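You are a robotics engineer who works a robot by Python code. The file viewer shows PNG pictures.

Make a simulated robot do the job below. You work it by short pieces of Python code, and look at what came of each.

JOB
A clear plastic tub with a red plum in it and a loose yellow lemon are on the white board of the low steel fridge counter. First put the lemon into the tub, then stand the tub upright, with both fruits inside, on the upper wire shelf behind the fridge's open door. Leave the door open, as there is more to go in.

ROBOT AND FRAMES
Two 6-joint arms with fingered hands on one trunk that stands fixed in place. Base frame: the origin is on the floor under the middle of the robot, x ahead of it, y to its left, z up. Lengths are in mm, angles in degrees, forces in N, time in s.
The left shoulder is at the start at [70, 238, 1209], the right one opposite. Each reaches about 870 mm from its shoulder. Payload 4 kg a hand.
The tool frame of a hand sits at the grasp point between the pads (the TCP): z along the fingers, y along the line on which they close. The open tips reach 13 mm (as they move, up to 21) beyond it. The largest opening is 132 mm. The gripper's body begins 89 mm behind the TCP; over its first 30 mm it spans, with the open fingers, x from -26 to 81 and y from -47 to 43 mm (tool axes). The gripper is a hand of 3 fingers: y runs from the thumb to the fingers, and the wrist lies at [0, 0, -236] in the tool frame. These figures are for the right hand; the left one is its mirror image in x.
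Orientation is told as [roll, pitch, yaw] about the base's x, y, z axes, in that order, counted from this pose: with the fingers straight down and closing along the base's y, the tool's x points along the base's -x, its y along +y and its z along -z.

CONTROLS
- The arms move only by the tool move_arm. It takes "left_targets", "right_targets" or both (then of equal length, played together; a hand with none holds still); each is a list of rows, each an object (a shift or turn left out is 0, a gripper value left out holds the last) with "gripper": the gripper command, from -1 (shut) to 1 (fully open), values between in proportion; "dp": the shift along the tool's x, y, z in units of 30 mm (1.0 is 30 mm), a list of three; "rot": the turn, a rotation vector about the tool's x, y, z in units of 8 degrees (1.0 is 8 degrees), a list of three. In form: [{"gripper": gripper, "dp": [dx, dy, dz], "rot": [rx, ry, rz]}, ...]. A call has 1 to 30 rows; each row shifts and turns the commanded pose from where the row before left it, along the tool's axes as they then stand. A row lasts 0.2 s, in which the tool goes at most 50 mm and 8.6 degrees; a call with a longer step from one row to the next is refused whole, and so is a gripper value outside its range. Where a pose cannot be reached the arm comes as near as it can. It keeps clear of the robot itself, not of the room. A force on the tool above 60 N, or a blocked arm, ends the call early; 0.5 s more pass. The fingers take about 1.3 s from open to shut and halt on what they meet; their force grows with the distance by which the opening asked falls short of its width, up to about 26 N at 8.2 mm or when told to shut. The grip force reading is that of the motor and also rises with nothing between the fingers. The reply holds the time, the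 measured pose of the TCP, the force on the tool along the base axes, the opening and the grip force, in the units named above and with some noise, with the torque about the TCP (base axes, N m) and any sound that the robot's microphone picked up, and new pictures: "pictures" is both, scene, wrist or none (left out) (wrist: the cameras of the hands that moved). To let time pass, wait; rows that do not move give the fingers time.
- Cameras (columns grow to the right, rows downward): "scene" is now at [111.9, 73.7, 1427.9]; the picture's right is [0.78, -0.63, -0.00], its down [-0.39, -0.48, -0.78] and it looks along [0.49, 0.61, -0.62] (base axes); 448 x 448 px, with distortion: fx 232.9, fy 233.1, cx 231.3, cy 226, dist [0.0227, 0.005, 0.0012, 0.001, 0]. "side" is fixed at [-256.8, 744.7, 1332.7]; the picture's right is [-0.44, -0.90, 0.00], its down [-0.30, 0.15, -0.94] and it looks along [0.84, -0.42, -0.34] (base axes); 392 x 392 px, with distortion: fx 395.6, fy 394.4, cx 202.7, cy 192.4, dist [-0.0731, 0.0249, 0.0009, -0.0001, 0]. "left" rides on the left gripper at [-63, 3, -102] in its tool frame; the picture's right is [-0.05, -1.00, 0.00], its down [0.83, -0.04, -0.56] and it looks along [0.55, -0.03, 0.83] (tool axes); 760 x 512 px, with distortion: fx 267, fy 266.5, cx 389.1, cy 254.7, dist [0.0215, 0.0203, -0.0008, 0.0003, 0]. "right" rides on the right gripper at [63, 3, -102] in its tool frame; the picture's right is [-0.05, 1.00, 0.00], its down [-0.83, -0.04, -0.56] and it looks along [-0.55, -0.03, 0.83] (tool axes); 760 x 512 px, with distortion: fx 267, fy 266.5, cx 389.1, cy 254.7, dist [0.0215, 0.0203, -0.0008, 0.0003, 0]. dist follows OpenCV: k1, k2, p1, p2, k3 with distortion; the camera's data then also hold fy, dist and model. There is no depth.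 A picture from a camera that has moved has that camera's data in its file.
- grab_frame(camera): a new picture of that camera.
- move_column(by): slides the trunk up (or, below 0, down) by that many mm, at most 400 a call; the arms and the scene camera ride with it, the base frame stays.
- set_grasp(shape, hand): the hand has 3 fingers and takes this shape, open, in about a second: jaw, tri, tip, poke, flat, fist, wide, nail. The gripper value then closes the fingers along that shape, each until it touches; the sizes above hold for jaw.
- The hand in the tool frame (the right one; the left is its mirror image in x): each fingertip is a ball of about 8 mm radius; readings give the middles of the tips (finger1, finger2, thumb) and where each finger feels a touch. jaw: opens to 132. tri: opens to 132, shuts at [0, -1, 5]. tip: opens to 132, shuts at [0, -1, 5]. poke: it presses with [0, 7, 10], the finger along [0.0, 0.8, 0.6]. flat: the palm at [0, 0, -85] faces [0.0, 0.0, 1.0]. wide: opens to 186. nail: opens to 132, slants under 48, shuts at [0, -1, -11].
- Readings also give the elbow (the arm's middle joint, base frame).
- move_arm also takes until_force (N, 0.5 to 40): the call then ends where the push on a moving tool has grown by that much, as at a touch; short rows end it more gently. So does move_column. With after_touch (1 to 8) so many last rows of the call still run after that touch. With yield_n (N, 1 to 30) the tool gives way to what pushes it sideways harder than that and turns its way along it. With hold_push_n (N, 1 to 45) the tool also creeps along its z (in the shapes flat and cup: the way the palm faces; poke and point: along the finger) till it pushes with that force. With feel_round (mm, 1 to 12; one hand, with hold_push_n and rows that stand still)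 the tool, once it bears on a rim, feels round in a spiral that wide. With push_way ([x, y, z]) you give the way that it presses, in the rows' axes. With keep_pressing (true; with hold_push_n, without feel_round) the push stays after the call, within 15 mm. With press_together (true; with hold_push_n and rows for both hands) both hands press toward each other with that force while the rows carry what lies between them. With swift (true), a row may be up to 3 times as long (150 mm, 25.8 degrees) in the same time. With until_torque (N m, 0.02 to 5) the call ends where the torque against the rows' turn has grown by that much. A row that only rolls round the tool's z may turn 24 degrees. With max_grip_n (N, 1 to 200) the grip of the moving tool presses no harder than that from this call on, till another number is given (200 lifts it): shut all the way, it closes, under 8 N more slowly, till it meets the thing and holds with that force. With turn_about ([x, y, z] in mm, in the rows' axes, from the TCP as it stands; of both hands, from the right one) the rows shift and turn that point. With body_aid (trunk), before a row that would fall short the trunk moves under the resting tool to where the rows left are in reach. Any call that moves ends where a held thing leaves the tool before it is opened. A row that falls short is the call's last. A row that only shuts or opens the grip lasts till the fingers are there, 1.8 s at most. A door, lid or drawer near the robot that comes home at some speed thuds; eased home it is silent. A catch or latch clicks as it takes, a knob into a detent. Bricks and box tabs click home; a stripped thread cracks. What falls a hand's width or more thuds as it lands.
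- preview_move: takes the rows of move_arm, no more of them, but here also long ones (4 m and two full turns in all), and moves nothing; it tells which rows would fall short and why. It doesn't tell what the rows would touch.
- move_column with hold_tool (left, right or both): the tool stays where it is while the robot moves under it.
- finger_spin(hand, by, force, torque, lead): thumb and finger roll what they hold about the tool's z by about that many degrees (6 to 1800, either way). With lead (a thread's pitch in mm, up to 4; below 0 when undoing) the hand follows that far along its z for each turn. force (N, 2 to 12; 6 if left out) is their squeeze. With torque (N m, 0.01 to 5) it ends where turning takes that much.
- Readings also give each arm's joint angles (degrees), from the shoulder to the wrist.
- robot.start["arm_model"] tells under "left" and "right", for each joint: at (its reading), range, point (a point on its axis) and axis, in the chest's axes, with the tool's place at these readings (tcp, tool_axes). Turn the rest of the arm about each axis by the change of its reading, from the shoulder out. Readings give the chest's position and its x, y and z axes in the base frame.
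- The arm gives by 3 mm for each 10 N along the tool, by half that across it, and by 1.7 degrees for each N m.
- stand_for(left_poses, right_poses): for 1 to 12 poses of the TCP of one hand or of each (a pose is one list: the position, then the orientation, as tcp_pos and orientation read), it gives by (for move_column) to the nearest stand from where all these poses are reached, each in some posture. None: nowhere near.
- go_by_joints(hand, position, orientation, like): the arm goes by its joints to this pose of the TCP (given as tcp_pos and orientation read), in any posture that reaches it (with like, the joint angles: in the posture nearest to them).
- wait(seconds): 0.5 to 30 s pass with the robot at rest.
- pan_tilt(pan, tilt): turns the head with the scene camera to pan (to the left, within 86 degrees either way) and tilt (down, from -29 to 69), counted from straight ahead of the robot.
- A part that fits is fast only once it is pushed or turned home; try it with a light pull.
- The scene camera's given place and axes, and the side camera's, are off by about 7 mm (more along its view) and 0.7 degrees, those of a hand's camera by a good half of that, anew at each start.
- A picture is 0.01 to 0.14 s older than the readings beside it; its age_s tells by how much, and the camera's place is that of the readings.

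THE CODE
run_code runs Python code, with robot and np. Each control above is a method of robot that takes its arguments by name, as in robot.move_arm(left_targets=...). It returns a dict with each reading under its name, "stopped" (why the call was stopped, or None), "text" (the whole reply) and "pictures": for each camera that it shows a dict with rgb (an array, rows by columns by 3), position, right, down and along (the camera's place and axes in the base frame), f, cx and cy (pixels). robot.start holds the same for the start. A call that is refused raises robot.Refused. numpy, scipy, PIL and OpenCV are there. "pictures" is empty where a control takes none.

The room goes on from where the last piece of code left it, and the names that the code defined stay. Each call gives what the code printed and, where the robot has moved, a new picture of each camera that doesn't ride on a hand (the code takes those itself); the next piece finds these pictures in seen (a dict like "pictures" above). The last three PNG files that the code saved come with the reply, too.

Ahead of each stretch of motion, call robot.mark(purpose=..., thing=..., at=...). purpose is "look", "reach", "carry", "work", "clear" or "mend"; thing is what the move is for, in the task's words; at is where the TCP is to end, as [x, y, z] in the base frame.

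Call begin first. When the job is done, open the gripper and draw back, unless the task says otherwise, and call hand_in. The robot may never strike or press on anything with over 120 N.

Request:
begin()

```text
The code runs in /workdir/runs/start0.
time_s: 0.0
left_tcp_pos: [345.0, 360.7, 1188.6]
left_orientation: [-0.1, 0.0, -0.1]
left_contact_force: [1.3, -0.2, -0.7]
left_torque: [-0.04, 0.0, 0.0]
left_grip_width: 132.0
left_finger_force: 0.1
left_shape: jaw
left_fingertips: [[-12.1, 74.1, 5.7], [11.1, 73.5, 5.6], [0.2, -75.2, 4.0]]
left_joint angles: [14.6, 139.4, 0.0, 120.5, -39.6, 80.9, -70.5]
left_elbow: [35.1, 445.8, 1450.1]
right_tcp_pos: [622.7, 7.1, 1188.0]
right_orientation: [-0.1, 0.1, 0.0]
right_contact_force: [-0.2, 0.6, 0.2]
right_torque: [0.01, 0.02, 0.04]
right_grip_width: 131.7
right_finger_force: 0.1
right_shape: jaw
right_fingertips: [[11.8, 73.9, 4.8], [-11.9, 73.9, 4.3], [0.5, -74.6, 3.6]]
right_joint angles: [105.8, -22.5, 0.0, 10.8, 6.6, -115.3, -65.5]
right_elbow: [346.6, -115.7, 1319.4]
trunk travel left (down, up): [-654.0, 286.0]
chest position: [2.5, 1.8, 1209.4]
chest axes: [[1.0, 0.0, -0.0024], [0.0, 1.0, -0.0014], [0.0024, 0.0014, 1.0]]
head pan, tilt: [50.8, 38.4]
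at 0 s; pictures: scene, side
```

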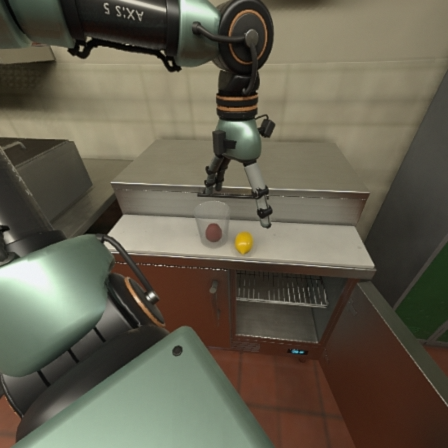

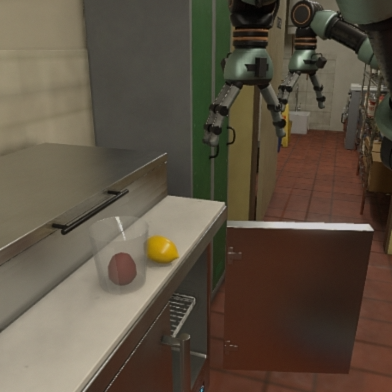

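```python
import cv2, json
from PIL import Image
print(robot.start.keys())
print(robot.start['arm_model'])
P={}
for c in ['scene','side','left','right']:
    r=robot.grab_frame(camera=c)
    p=r['pictures'][c]; P[c]=p
    print(c,{k:v for k,v in p.items() if k!='rgb'})
def save(p,name,s=1,crop=None):
    im=p['rgb'] if isinstance(p,dict) else p
    if crop: im=im[crop[1]:crop[3],crop[0]:crop[2]]
    im=cv2.resize(np.ascontiguousarray(im),None,fx=s,fy=s,interpolation=cv2.INTER_CUBIC)
    Image.fromarray(im).save(name)
save(P['scene'],'scene.png',2.5)
save(P['side'],'side.png',2.5)
save(P['left'],'left.png',1.5)
save(P['right'],'right.png',1.5)
```

```text
dict_keys(['stopped', 'text', 'time_s', 'left_tcp_pos', 'left_orientation', 'left_contact_force', 'left_torque', 'left_grip_width', 'left_finger_force', 'left_shape', 'left_fingertips', 'left_joint angles', 'left_elbow', 'right_tcp_pos', 'right_orientation', 'right_contact_force', 'right_torque', 'right_grip_width', 'right_finger_force', 'right_shape', 'right_fingertips', 'right_joint angles', 'right_elbow', 'trunk travel left (down, up)', 'chest position', 'chest axes', 'head pan, tilt', 'pictures', 'arm_model'])
{'left': {'at': [14.61, 139.41, 0.0, 120.51, -39.64, 80.9, -70.46], 'range': [[-66.0, 170.0], [-23.0, 147.0], [0.0, 0.0], [2.0, 144.0], [-164.0, 164.0], [-115.0, 115.0], [-172.0, 172.0]], 'point': [[67.1, 166.2, 0.8], [67.1, 236.0, 0.9], [48.5, 298.5, 71.6], [34.0, 444.3, 244.2], [137.7, 427.7, 251.5], [337.5, 356.9, 218.5], [337.8, 356.9, 163.5]], 'axis': [[0.0, -1.0, -0.0014], [0.9671, -0.0003, 0.2546], [0.0, 0.0, 0.0], [0.1656, 0.7602, -0.6282], [-0.9313, 0.3302, 0.154], [0.3345, 0.9424, 0.0028], [-0.005, -0.0012, 1.0]], 'slides': [False, False, False, False, False, False, False], 'tcp': [338.7, 357.2, -17.9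], 'tool_axes': [[-1.0, 0.0001, -0.005], [0.0001, 1.0, 0.0012], [0.005, 0.0012, -1.0]]}, 'right': {'at': [105.79, -22.48, 0.0, 10.81, 6.59, -115.25, -65.47], 'range': [[-66.0, 170.0], [-23.0, 147.0], [0.0, 0.0], [2.0, 144.0], [-164.0, 164.0], [-115.0, 115.0], [-172.0, 172.0]], 'point': [[67.1, -169.5, 0.4], [67.1, -239.3, 0.3], [152.5, -202.6, 24.7], [343.7, -116.9, 110.5], [439.6, -76.9, 127.1], [615.8, 3.5, 219.3], [616.0, 3.6, 164.3]], 'axis': [[0.0, -1.0, -0.0014], [0.2745, 0.0013, -0.9616], [0.0, 0.0, 0.0], [0.3676, -0.9242, 0.1037], [0.8213, 0.3749, 0.43], [0.4153, -0.9097, 0.0], [0.0034, 0.0016, -1.0]], 'slides': [False, False, False, False, False, False, False], 'tcp': [616.6, 3.9, -17.0], 'tool_axes': [[-1.0, -0.0001, -0.0034], [-0.0001, 1.0, 0.0016], [0.0034, 0.0016, -1.0]]}}
scene {'position': array([ 111.9,   73.7, 1427.9]), 'right': array([ 0.7754, -0.6315, -0.001 ]), 'down': array([-0.3941, -0.4826, -0.7821]), 'along': array([ 0.4934,  0.6069, -0.6231]), 'f': 232.9, 'cx': 231.3, 'cy': 226.0, 'fy': 233.1, 'dist': array([0.0227, 0.005 , 0.0012, 0.001 , 0.    ]), 'model': 'radial', 'age_s': 0.044}
side {'position': array([-256.8,  744.7, 1332.7]), 'right': array([-0.4429, -0.8966,  0.    ]), 'down': array([-0.3011,  0.1487, -0.9419]), 'along': array([ 0.8445, -0.4172, -0.3358]), 'f': 395.6, 'cx': 202.7, 'cy': 192.4, 'fy': 394.4, 'dist': array([-0.0731,  0.0249,  0.0009, -0.0001,  0.    ]), 'model': 'radial', 'age_s': 0.079}
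left {'position': array([ 408.3,  363.6, 1289.4]), 'right': array([ 0.0538, -0.9986,  0.002 ]), 'down': array([-0.8297, -0.0436,  0.5566]), 'along': array([-0.5557, -0.0316, -0.8308]), 'f': 267.0, 'cx': 389.1, 'cy': 254.7, 'fy': 266.5, 'dist': array([ 0.0215,  0.0203, -0.0008,  0.0003,  0.    ]), 'model': 'radial', 'age_s': 0.024}
right {'position': array([ 559. ,   11.3, 1289.2]), 'right': array([ 0.0515,  0.9987, -0.0013]), 'down': array([ 0.8314, -0.0422,  0.554 ]), 'along': array([ 0.5532, -0.0296, -0.8325]), 'f': 267.0, 'cx': 389.1, 'cy': 254.7, 'fy': 266.5, 'dist': array([ 0.0215,  0.0203, -0.0008,  0.0003,  0.    ]), 'model': 'radial', 'age_s': 0.04}
at 0 s; pictures: side.png, left.png, right.png
```

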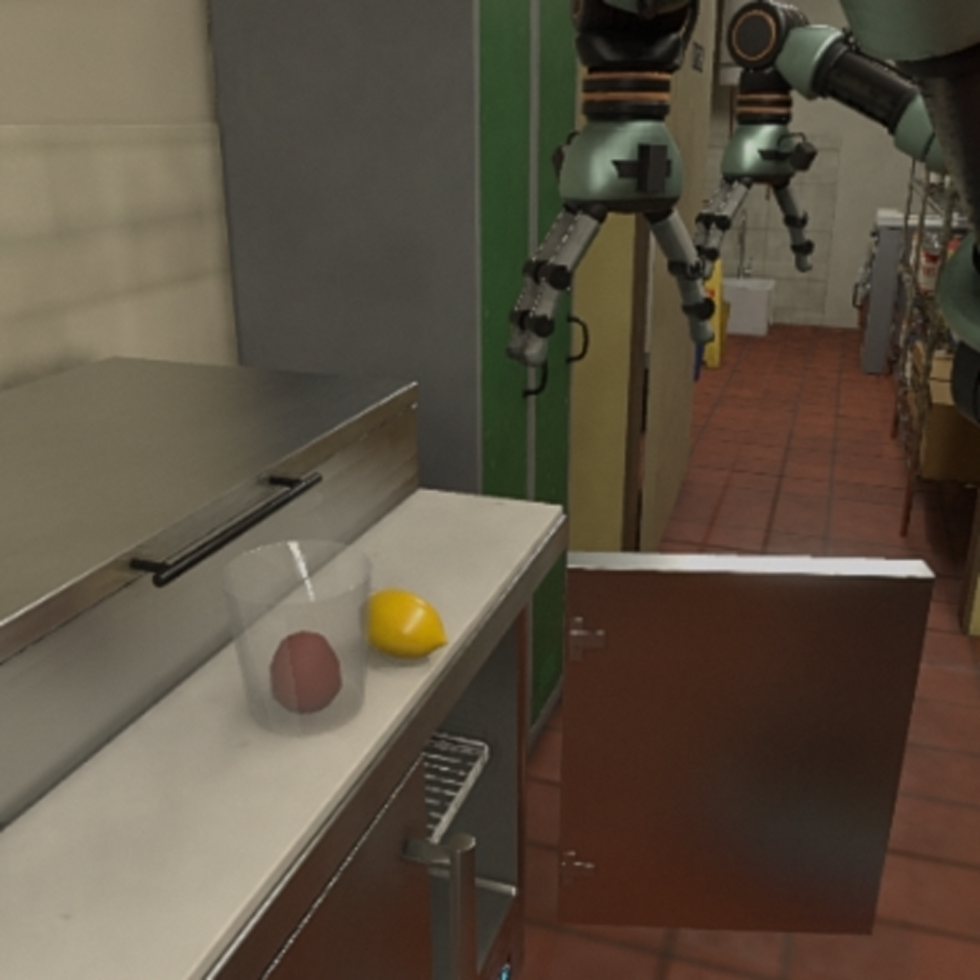

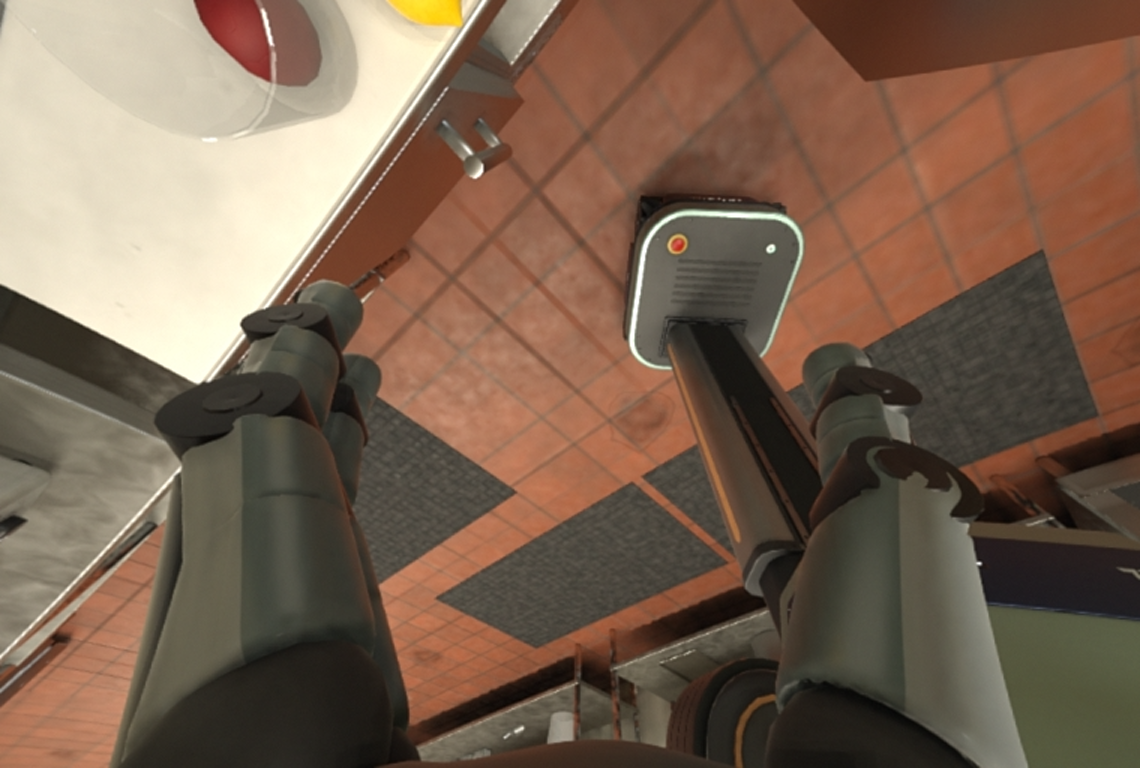

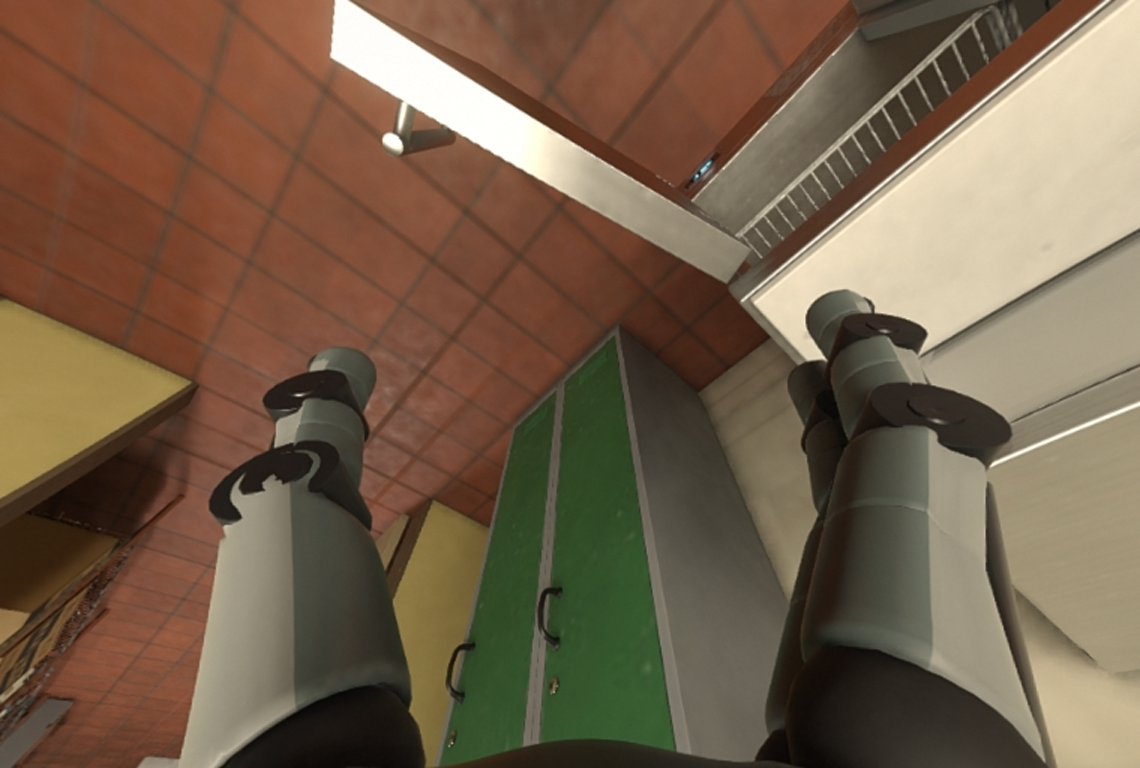

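```python
def grab_avg(c,n=6):
    ims=[]
    for i in range(n):
        p=robot.grab_frame(camera=c)['pictures'][c]
        ims.append(p['rgb'].astype(float))
    p=dict(p); p['rgb']=np.clip(np.mean(ims,0),0,255).astype(np.uint8)
    return p
for c in P: P[c]=grab_avg(c)
def savegrid(p,name,s,crop,step=10,gamma=1.0,pts=None):
    im=p['rgb'][crop[1]:crop[3],crop[0]:crop[2]]
    im=(255*(im/255.)**gamma).astype(np.uint8)
    im=cv2.resize(np.ascontiguousarray(im),None,fx=s,fy=s,interpolation=cv2.INTER_CUBIC)
    for x in range((crop[0]//step+1)*step,crop[2],step):
        X=int((x-crop[0]+.5)*s); cv2.line(im,(X,0),(X,8),(0,255,255),1); cv2.putText(im,str(x),(X-12,20),0,0.4,(0,255,255),1)
    for y in range((crop[1]//step+1)*step,crop[3],step):
        Y=int((y-crop[1]+.5)*s); cv2.line(im,(0,Y),(8,Y),(0,255,255),1); cv2.putText(im,str(y),(10,Y+4),0,0.4,(0,255,255),1)
    if pts is not None:
        for q in pts:
            cv2.circle(im,(int((q[0]-crop[0]+.5)*s),int((q[1]-crop[1]+.5)*s)),1,(0,255,0),-1)
    Image.fromarray(im).save(name)
savegrid(P['scene'],'a.png',6,(180,180,390,380),gamma=0.7)
savegrid(P['side'],'b.png',6,(70,190,250,392),gamma=0.8)
savegrid(P['scene'],'c.png',2.5,(0,0,448,448),step=50)
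```

```text
at 0 s; pictures: a.png, b.png, c.png
```

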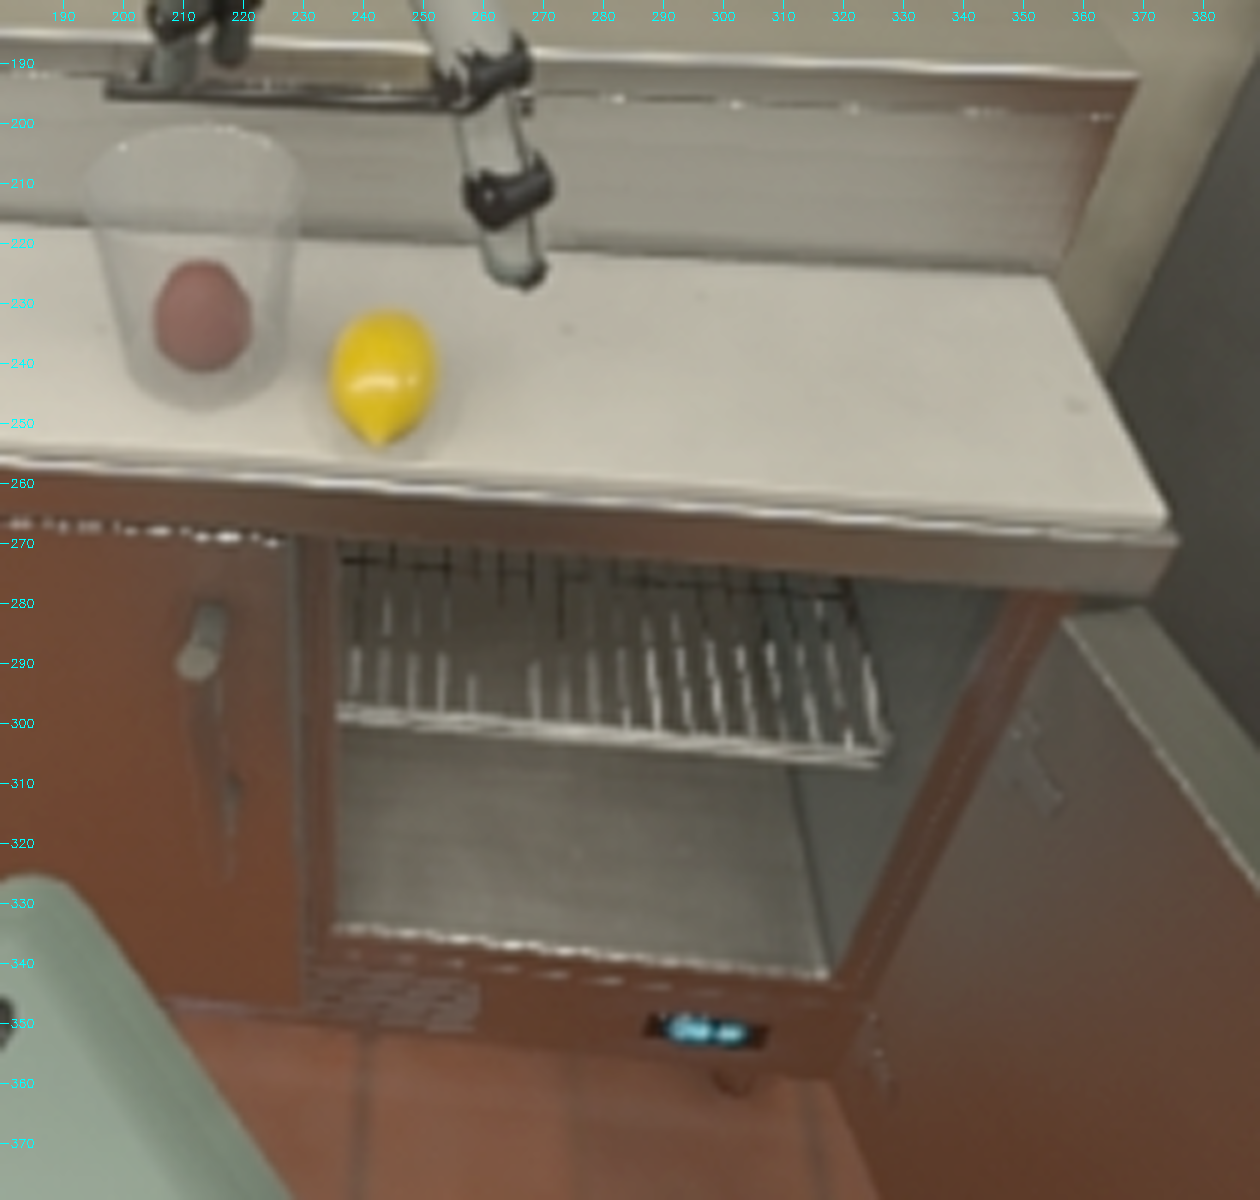

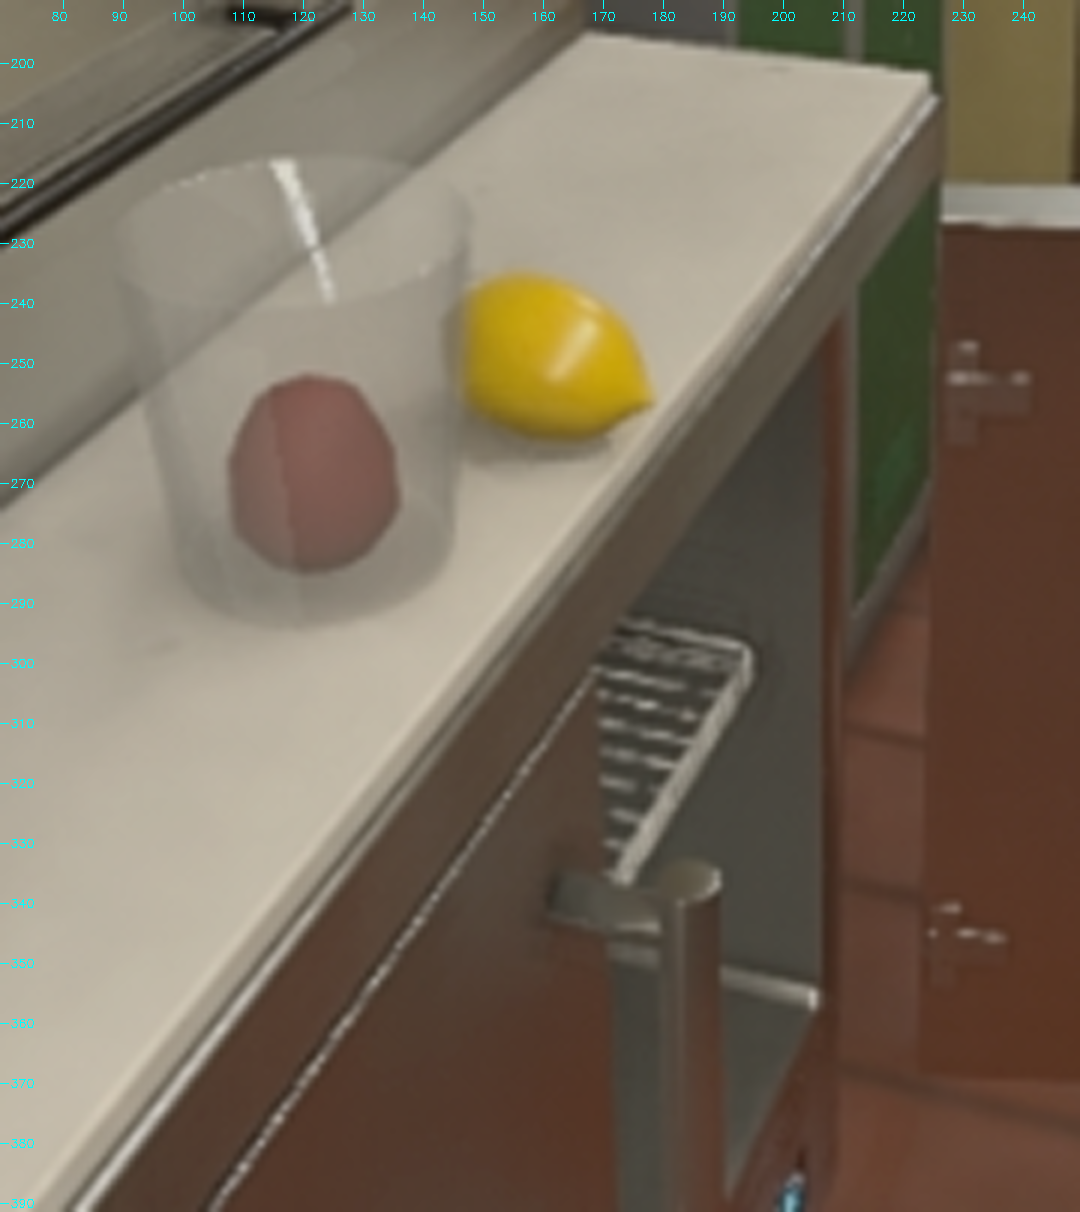

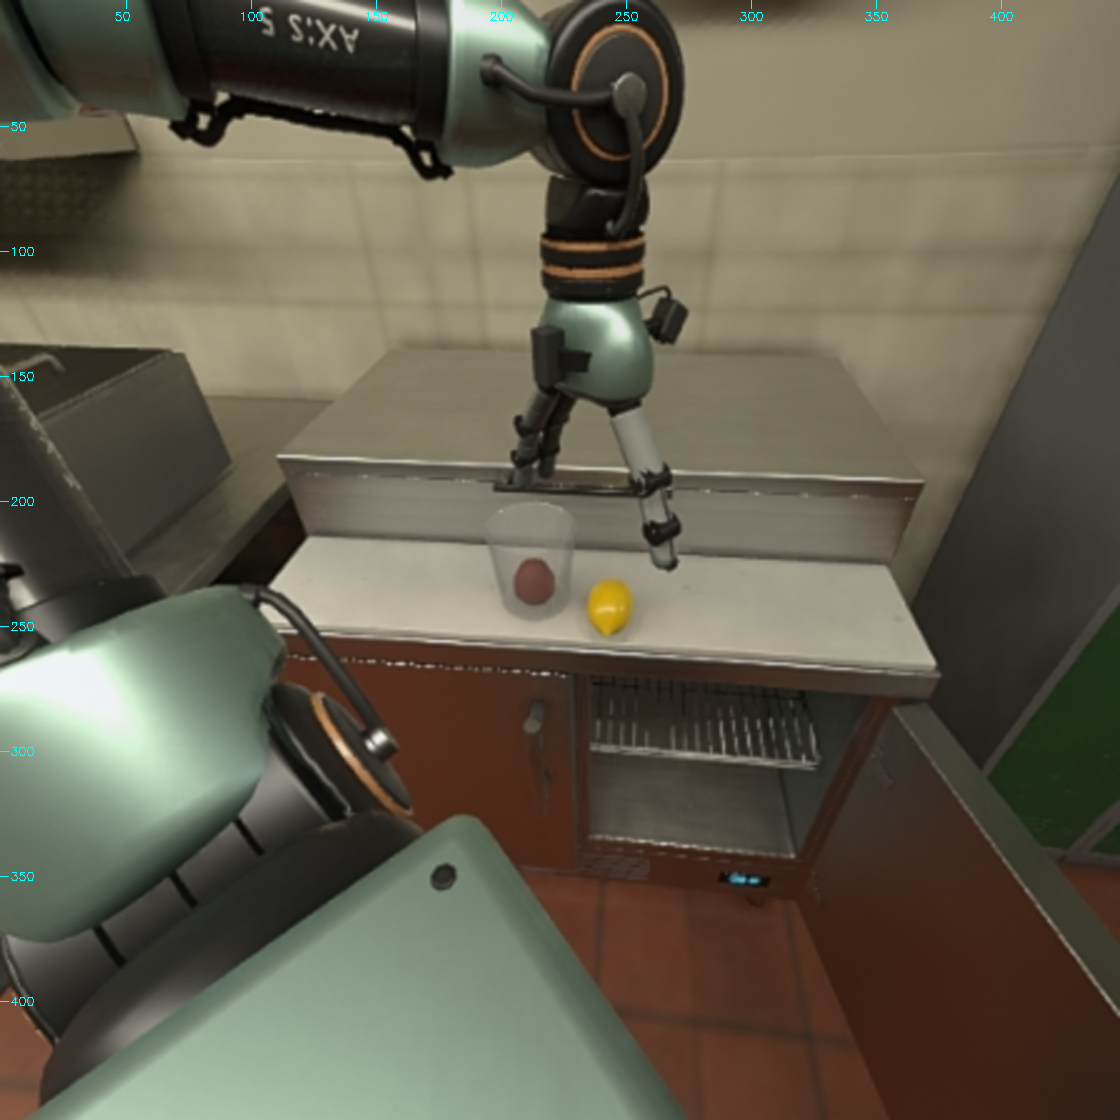

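```python
np.set_printoptions(precision=1,suppress=True,linewidth=150)
from scipy.spatial.transform import Rotation as Rot
from scipy.optimize import least_squares
def KK(p): return np.array([[p['f'],0,p['cx']],[0,p['fy'],p['cy']],[0,0,1.]])
def RR(p):
    M=np.array([p['right'],p['down'],p['along']]); u,s,vt=np.linalg.svd(M); return u@vt
def ray(p,uv):
    n=cv2.undistortPointsIter(np.array([[uv]],float),KK(p),np.array(p['dist']),None,None,(3,50,1e-9))[0,0]
    d=RR(p).T@np.array([n[0],n[1],1]); return np.array(p['position'],float),d/np.linalg.norm(d)
def proj(p,X):
    X=np.atleast_2d(np.array(X,float)); Xc=(X-p['position'])@RR(p).T
    return cv2.projectPoints(Xc,np.zeros(3),np.zeros(3),KK(p),np.array(p['dist']))[0][:,0]
def tri(*obs):
    A=np.zeros((3,3));b=np.zeros(3);rs=[]
    for p,uv in obs:
        o,d=ray(p,uv);M=np.eye(3)-np.outer(d,d);A+=M;b+=M@o;rs.append((o,M))
    X=np.linalg.solve(A,b); return X,[round(float(np.linalg.norm(M@(X-o))),1) for o,M in rs]
def onz(p,uv,z):
    o,d=ray(p,uv); return o+d*(z-o[2])/d[2]
S,D,L,Rr=P['scene'],P['side'],P['left'],P['right']
print('board FR',tri((S,(374.2,265.3)),(D,(224.2,202))),tri((S,(374.2,265.3)),(D,(224.2,202)),(Rr,(501,199.7))))
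print('board BR',tri((S,(354,225.5)),(D,(167,194.6))))
print('lemon',tri((S,(243.3,241.8)),(D,(161,249))))
print('tip',tri((S,(242.6,253.5)),(D,(178.3,256.3))),tri((S,(242.6,253.5)),(D,(178.3,256.3)),(L,(307,16.5))))
print('plum',tri((S,(213.1,232)),(D,(121.8,268.2))))
print('shelf FR',tri((S,(327.3,303.5)),(D,(194.5,297.5))))
print('open BR',tri((S,(317.6,341.8)),(D,(205.3,356))))
print('handle top',tri((S,(212.3,289.5)),(D,(184.5,335.8))),tri((S,(212.3,289.5)),(D,(184.5,335.8)),(L,(316,111))))
savegrid(L,'a.png',3.2,(0,0,400,300),step=20)
savegrid(Rr,'b.png',3,(380,0,760,330),step=20,gamma=0.7)
```

```text
board FR (array([748. , 174.9, 891.4]), [2.1, 2.1]) (array([733.6, 177. , 897.2]), [7.4, 4.6, 6.7])
board BR (array([883.7, 312. , 893.2]), [1.1, 1.1])
lemon (array([491.6, 480. , 918.6]), [1.7, 1.7])
tip (array([463. , 450.4, 907. ]), [1.6, 1.6]) (array([455.6, 450.5, 910.9]), [6.2, 2.3, 5.4])
plum (array([445.2, 581.8, 919.3]), [0.9, 0.9])
shelf FR (array([791.1, 262.1, 541.1]), [4.8, 4.8])
open BR (array([769.9, 229.3, 287.2]), [2.9, 2.9])
handle top (array([362. , 483. , 776.6]), [2.1, 2.1]) (array([355.8, 482.1, 781.8]), [5.9, 2.8, 5.1])
at 0 s; pictures: a.png, b.png
```

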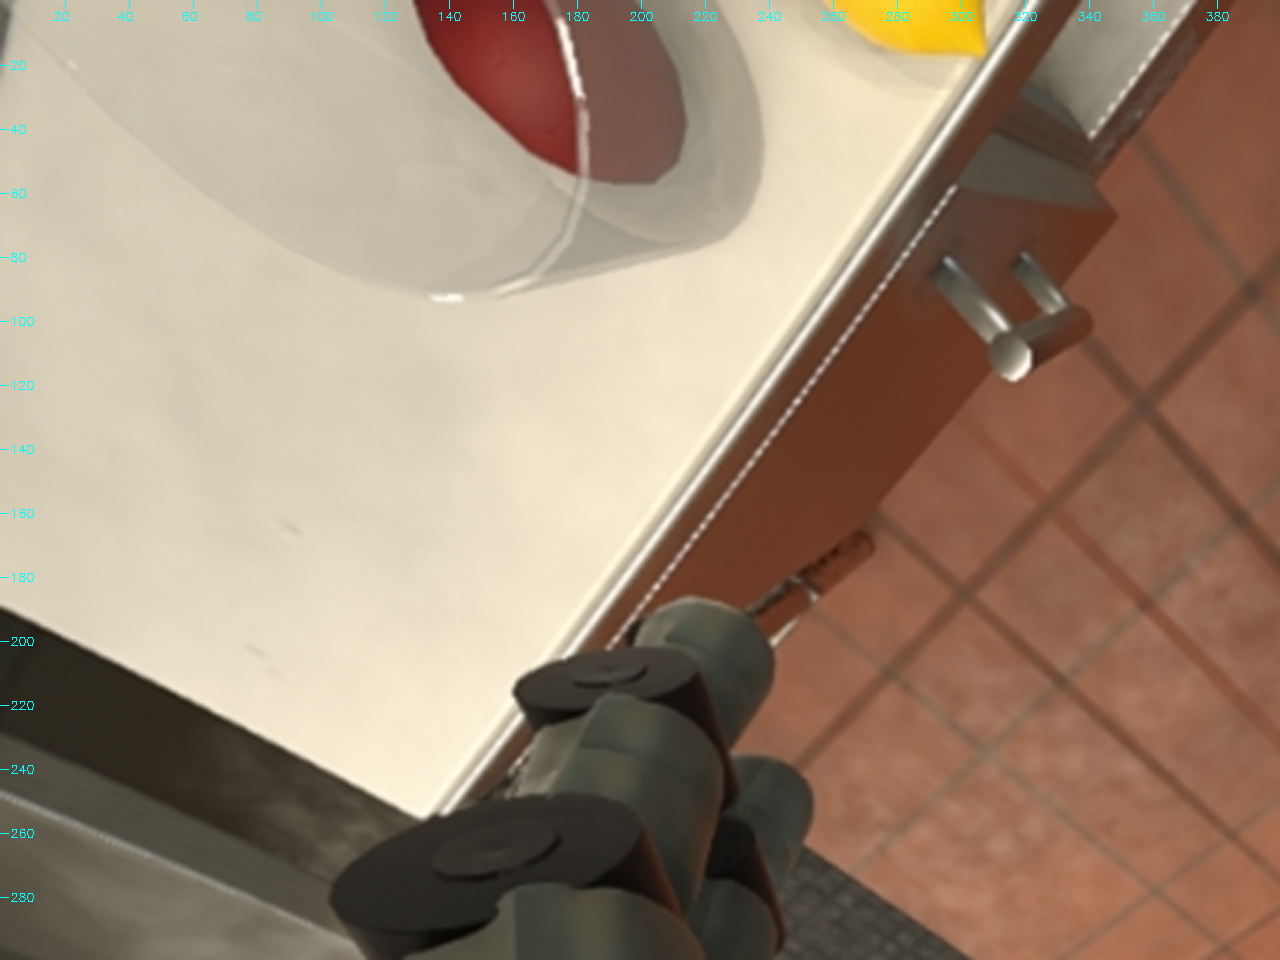

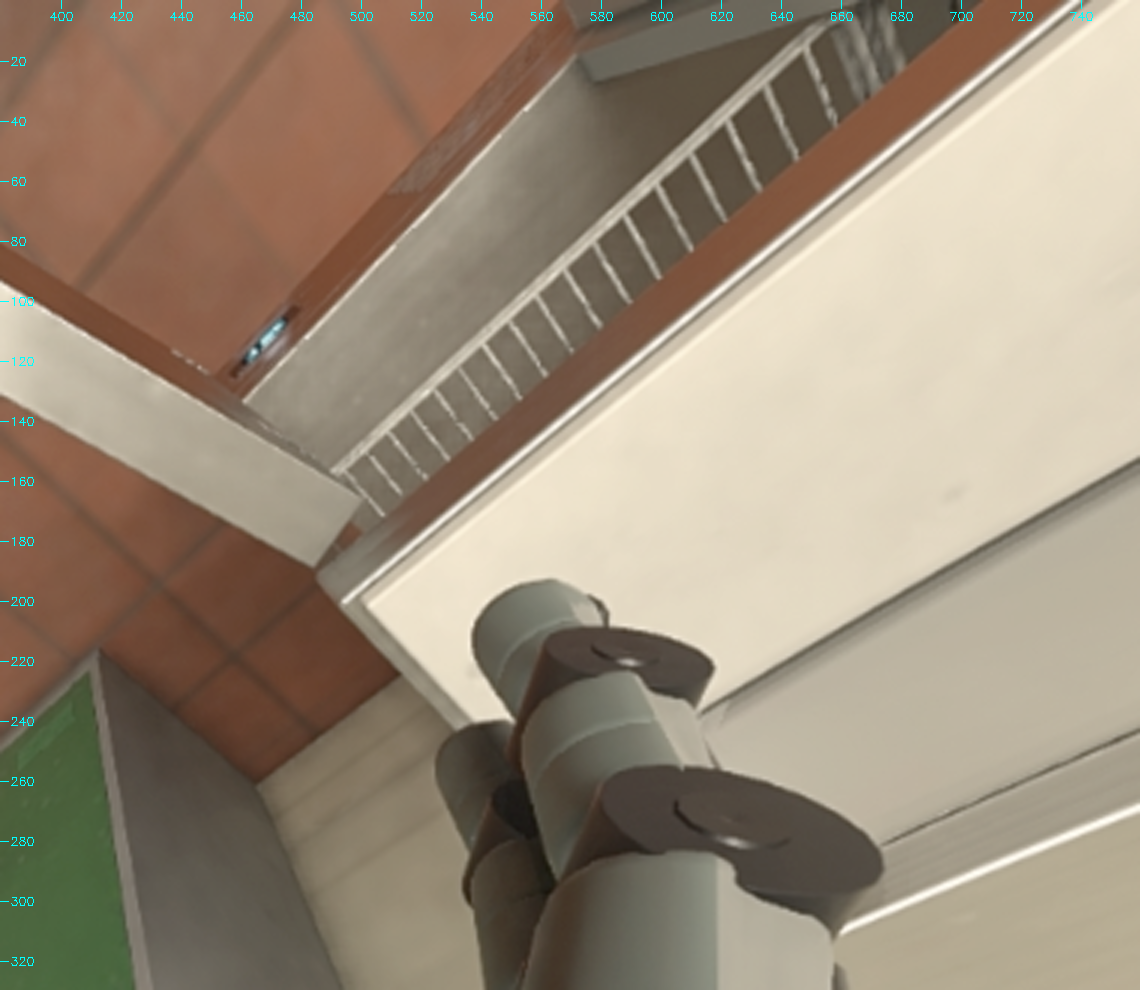

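```python
st=robot.start
def Rof(o): return Rot.from_euler('xyz',o,degrees=True).as_matrix()@np.diag([-1.,1,-1])
def oof(R): return Rot.from_matrix(R@np.diag([-1.,1,-1])).as_euler('xyz',degrees=True)
tipsL=np.array(st['left_tcp_pos'])+np.array(st['left_fingertips'])@Rof(st['left_orientation']).T
tipsR=np.array(st['right_tcp_pos'])+np.array(st['right_fingertips'])@Rof(st['right_orientation']).T
print(tipsL,tipsR)
print(proj(S,tipsL),proj(D,tipsL),proj(D,tipsR))
savegrid(S,'a.png',9,(180,150,290,260),pts=proj(S,tipsL))
savegrid(D,'b.png',5,(150,60,392,260),pts=np.r_[proj(D,tipsL),proj(D,tipsR)])
savegrid(Rr,'c.png',3,(200,0,560,330),step=20,gamma=1)
```

```text
[[ 357.2  434.8 1182.8]
 [ 334.   434.2 1182.9]
 [ 344.7  285.5 1184.7]] [[ 610.9   81.  1183.1]
 [ 634.6   81.  1183.6]
 [ 622.2  -67.5 1184.5]]
[[213.6 188.5]
 [204.6 192.1]
 [259.  223.8]] [[206.  141.8]
 [212.4 144.3]
 [279.1 134.8]] [[280.9 111.4]
 [275.6 110.2]
 [320.1 107.6]]
at 0 s; pictures: a.png, b.png, c.png
```

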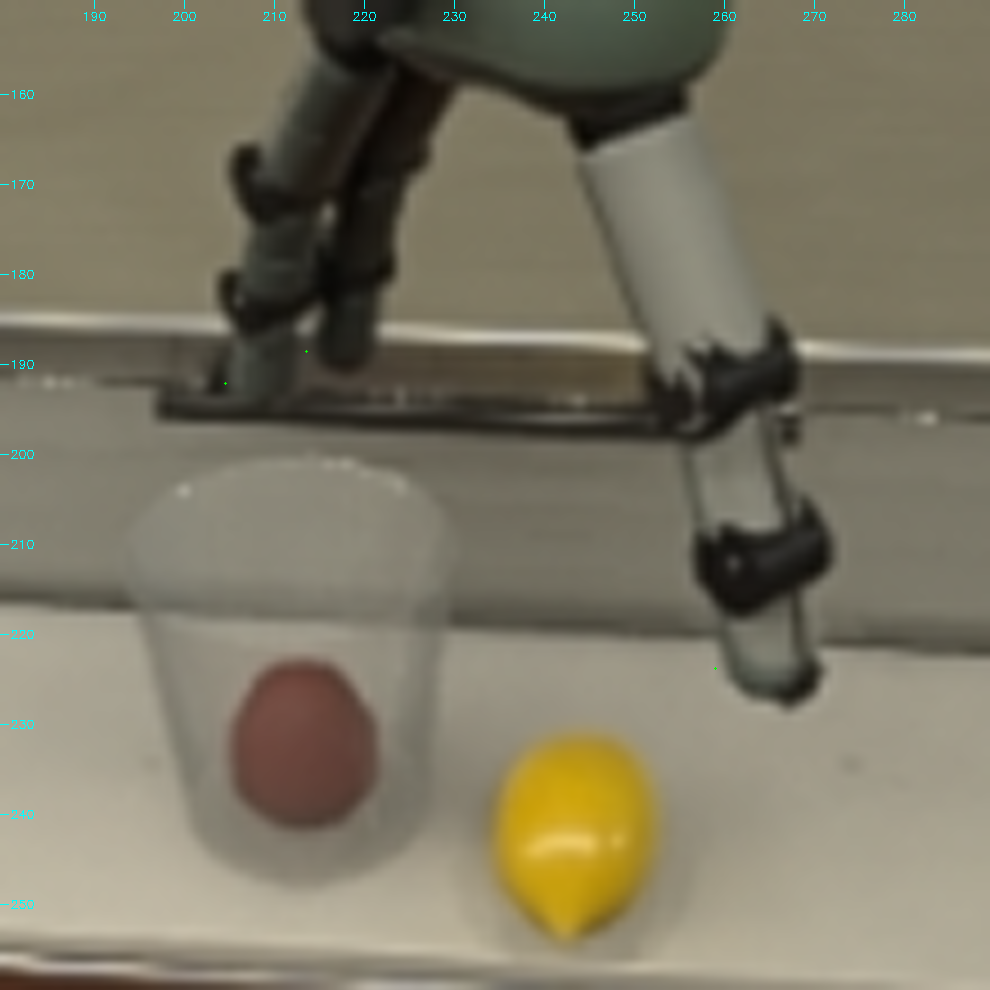

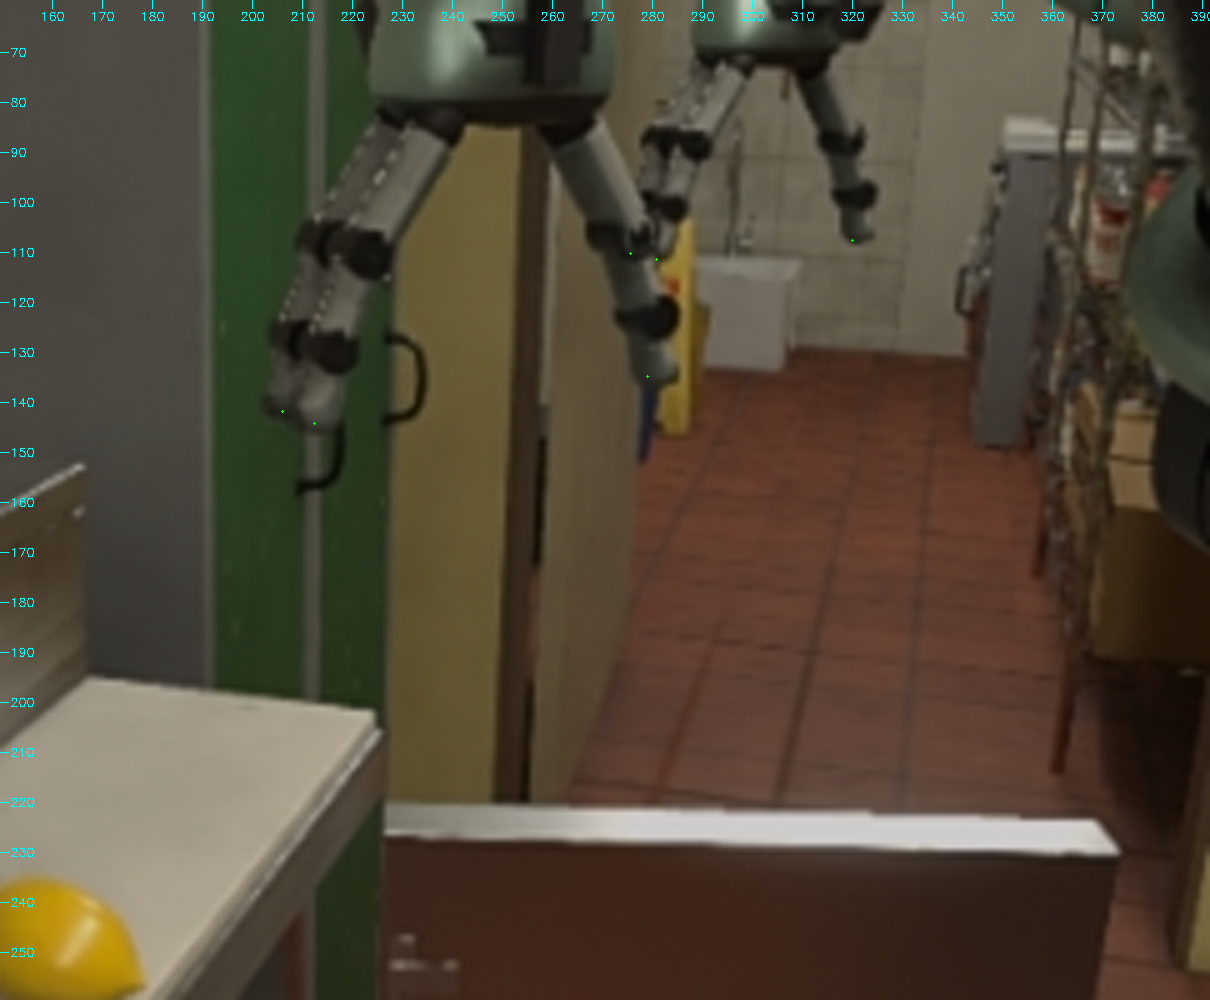

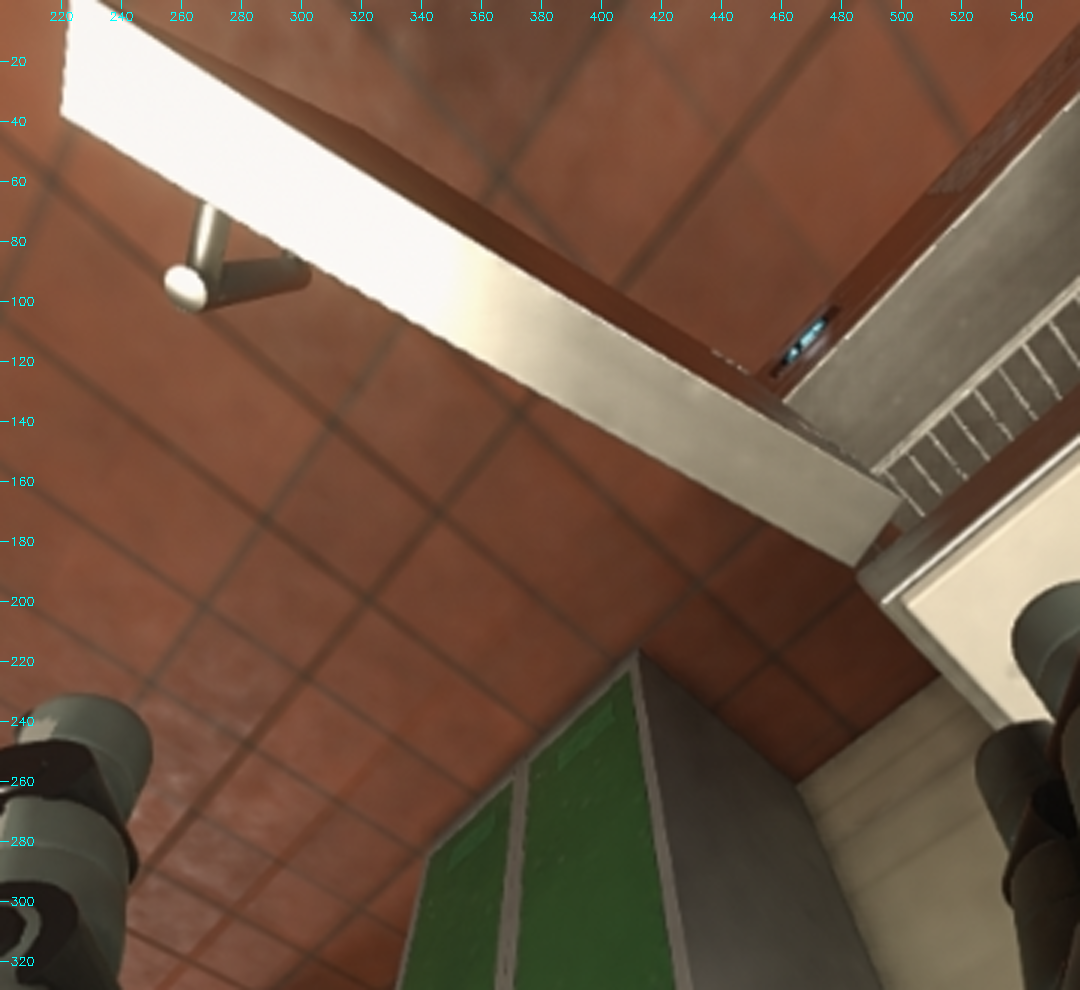

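```python
def adj(p,c):
    q=dict(p); R=RR(p); R2=Rot.from_rotvec(np.radians(c[3:])).as_matrix()@R
    q['right'],q['down'],q['along']=R2; q['position']=np.array(p['position'],float)+R.T@c[:3]; return q
cams={'S':S,'D':D,'L':L,'R':Rr}
sig={'S':[4,4,7,.5,.5,.5],'D':[4,4,7,.5,.5,.5],'L':[2.5,2.5,4,.3,.3,.3],'R':[2.5,2.5,4,.3,.3,.3]}
known=[('S',tipsL[0],(217.8,187.3)),('S',tipsL[1],(208.7,190.8)),('S',tipsL[2],(264.8,222.8)),
 ('D',tipsL[0],(206.3,139.3)),('D',tipsL[1],(213,142)),('D',tipsL[2],(280.3,132.8)),('D',tipsR[2],(321,105.3))]
# params in fridge frame (u right, v into the fridge), origin base, yaw a
par0=dict(a=-44,zb=897,uR=400,vF=640,vB=840,uL=-500,vO=670,uOR=380,uOL=0,zO=290,uS=380,vS=740,zS=540,zD=830)
free={'tip':[456,450,910],'lem':[488,480,922],'plum':[442,582,922],'han':[356,482,781],'disp':[700,280,200],'lid':[870,310,1050]}
fobs=[('tip','S',(242.6,253.5)),('tip','D',(178.3,256.3)),('tip','L',(307.3,17)),('lem','S',(243.3,241.8)),('lem','D',(161,249)),
('plum','S',(213.1,232)),('plum','D',(121.8,268.2)),('han','S',(212.3,289.5)),('han','D',(184.5,335.8)),('han','L',(315.5,110.5)),
('disp','S',(297.3,351.3)),('disp','R',(468,113)),('lid','S',(368.7,192)),('lid','D',(166.5,153))]
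dfree={'d1':[400,-100],'d2':[430,-130],'d3':[730,170],'d4':[760,140]}
dobs=[('d1','D',(373.3,230)),('d2','D',(369,223.5)),('d2','R',(220,38)),('d3','S',(356.5,283)),('d3','R',(500,165)),('d4','S',(369.5,280.8)),('d4','R',(484.5,189))]
sobs=[(('uR','vF','zb'),'S',(374.2,265.3)),(('uR','vF','zb'),'D',(224.2,202)),(('uR','vF','zb'),'R',(501.7,200.3)),
(('uR','vB','zb'),'S',(354,225.5)),(('uR','vB','zb'),'D',(167,194.6)),(('uL','vB','zb'),'S',(123.5,213.8)),
(('uS','vS','zS'),'S',(327.3,303.5)),(('uS','vS','zS'),'D',(194,297.5)),(('uS','vS','zS'),'R',(491,156)),
(('uOR','vO','zO'),'S',(317.6,341.8)),(('uOR','vO','zO'),'D',(205.3,356)),(('uOR','vO','zO'),'R',(460.5,132.7)),
(('uOL','vO','zO'),'S',(235,334.5)),(('uOL','vO','zO'),'R',(573,18.5)),(('uOL','vO','zO'),'L',(340,42))]
# lines along u : (v,z)
lobs=[(('vF','zb'),'S',(180,254.8)),(('vF','zb'),'S',(280,260.5)),(('vF','zb'),'D',(75,390)),(('vF','zb'),'D',(150,297)),(('vF','zb'),'R',(757,0)),(('vF','zb'),'R',(620,109.5)),
(('vF','zb'),'L',(132,250)),(('vF','zb'),'L',(308,13)),(('vB','zb'),'S',(180,217)),(('vB','zb'),'D',(70,275)),(('vB','zb'),'R',(759,152)),(('vB','zb'),'R',(613,235)),
(('vS','zS'),'S',(236,297.8)),(('vS','zS'),'D',(172.5,335)),(('vS','zS'),'R',(648,14))]
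def W(a,u,v,z):
    a=np.radians(a); return np.array([u*np.cos(a)-v*np.sin(a),u*np.sin(a)+v*np.cos(a),z])
def unpack(x):
    i=0;C={}
    for k in cams: C[k]=x[i:i+6];i+=6
    pr={}
    for k in par0: pr[k]=x[i];i+=1
    F={}
    for k in free: F[k]=x[i:i+3];i+=3
    for k in dfree: F[k]=np.r_[x[i:i+2],pr['zD']];i+=2
    return C,pr,F
def linedist(c,A,B,uv):
    o,d=ray(c,uv); n=np.cross(A-o,B-o); n/=np.linalg.norm(n); return (d@n)*c['f']
def res(x,show=False):
    C,pr,F=unpack(x); cs={k:adj(cams[k],C[k]) for k in cams}; r=[]
    for k in cams: r+=list(C[k]/sig[k])
    def add(e,s,l):
        r.extend(list(np.atleast_1d(e)/s))
        if show: print(l,np.atleast_1d(e))
    for c,X,uv in known: add(proj(cs[c],X)[0]-uv,1.,c+'tip')
    for n,c,uv in fobs+dobs: add(proj(cs[c],F[n])[0]-uv,.7,n+c)
    for n,c,uv in sobs: add(proj(cs[c],W(pr['a'],*[pr[k] for k in n]))[0]-uv,.7,str(n)+c)
    for n,c,uv in lobs: add(linedist(cs[c],W(pr['a'],0,pr[n[0]],pr[n[1]]),W(pr['a'],300,pr[n[0]],pr[n[1]]),uv),1.,str(n)+c)
    return np.array(r)
x0=np.r_[np.zeros(24),list(par0.values()),np.ravel(list(free.values())),np.ravel(list(dfree.values()))]
sol=least_squares(res,x0,loss='soft_l1'); res(sol.x,True)
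C,pr,F=unpack(sol.x); print(C); print({k:round(v,1) for k,v in pr.items()})
A=pr['a']
def toF(X): X=np.array(X,float); return W(-A,*X)
def fromF(u,v,z): return W(A,u,v,z)
for k in F: print(k,F[k],toF(F[k]))
cs={k:adj(cams[k],C[k]) for k in cams}
```

```text
Stip [-0.3 -0.1]
Stip [-0.2  0.2]
Stip [-0.2 -0.7]
Dtip [0.3 0.3]
Dtip [0.1 0.1]
Dtip [-0.3 -0.3]
Dtip [-0.2 -0.5]
tipS [-0.2  0.3]
tipD [-0.  -0.1]
tipL [-0. -0.]
lemS [-0.1  0.3]
lemD [-0.1 -0.2]
plumS [-0.   0.1]
plumD [-0. -0.]
hanS [0.5 0.6]
hanD [-0.  -0.1]
hanL [-0.3  0.1]
dispS [0.1 0.1]
dispR [0.1 0. ]
lidS [-0.   0.2]
lidD [-0.1 -0.1]
d1D [-0. -0.]
d2D [-0.2  0.4]
d2R [-0.1  0. ]
d3S [0.2 0.2]
d3R [0.2 0. ]
d4S [ 0.2 -0.4]
d4R [-0.  -0.2]
('uR', 'vF', 'zb')S [-0.   0.2]
('uR', 'vF', 'zb')D [0.1 0. ]
('uR', 'vF', 'zb')R [0.1 0.1]
('uR', 'vB', 'zb')S [0.2 0. ]
('uR', 'vB', 'zb')D [0.  0.4]
('uL', 'vB', 'zb')S [-0.   0.2]
('uS', 'vS', 'zS')S [-2.2  1.3]
('uS', 'vS', 'zS')D [1.5 0. ]
('uS', 'vS', 'zS')R [0.3 1.2]
('uOR', 'vO', 'zO')S [-1.2 -0.1]
('uOR', 'vO', 'zO')D [-0.   0.3]
('uOR', 'vO', 'zO')R [-0.2  1. ]
('uOL', 'vO', 'zO')S [ 1.5 -0.8]
('uOL', 'vO', 'zO')R [-0.1 -0.6]
('uOL', 'vO', 'zO')L [0.2 0. ]
('vF', 'zb')S [2.]
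('vF', 'zb')S [1.3]
('vF', 'zb')D [-0.1]
('vF', 'zb')D [0.7]
('vF', 'zb')R [-0.8]
('vF', 'zb')R [-2.1]
('vF', 'zb')L [-0.9]
('vF', 'zb')L [0.6]
('vB', 'zb')S [0.2]
('vB', 'zb')D [0.1]
('vB', 'zb')R [0.1]
('vB', 'zb')R [0.2]
('vS', 'zS')S [0.5]
('vS', 'zS')D [-0.1]
('vS', 'zS')R [0.2]
{'S': array([-6. ,  0.8,  4.2,  0.2,  0.4, -0.7]), 'D': array([-1.9, -2.8,  3.7,  0.5, -0.1,  0.1]), 'L': array([-2.4,  0.3, -1.6,  0. , -0. ,  0.2]), 'R': array([-0.8,  0.1, -4. ,  0.3, -0.2,  0.4])}
{'a': np.float64(-45.1), 'zb': np.float64(887.9), 'uR': np.float64(387.1), 'vF': np.float64(647.5), 'vB': np.float64(838.9), 'uL': np.float64(-490.5), 'vO': np.float64(693.3), 'uOR': np.float64(347.6), 'uOL': np.float64(-28.7), 'zO': np.float64(303.0), 'uS': np.float64(337.9), 'vS': np.float64(725.7), 'zS': np.float64(553.5), 'zD': np.float64(822.1)}
tip [450.3 455.1 908.2] [ -4.9 640.2 908.2]
lem [479.1 484.1 919.2] [ -5.2 681.1 919.2]
plum [433.3 584.6 921.4] [-108.7  719.4  921.4]
han [350.5 486.8 780. ] [-97.8 591.8 780. ]
disp [691.1 292.7 178.4] [280.  696.3 178.4]
lid [ 868.   314.9 1027.3] [ 389.1  837.4 1027.3]
d1 [ 476.1 -192.5  822.1] [472.3 201.7 822.1]
d2 [ 514.3 -215.5  822.1] [515.5 212.5 822.1]
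d3 [695.4 194.7 822.1] [352.5 630.2 822.1]
d4 [736.6 174.8 822.1] [395.7 645.4 822.1]
at 0 s; pictures: none, as the robot has not moved
```

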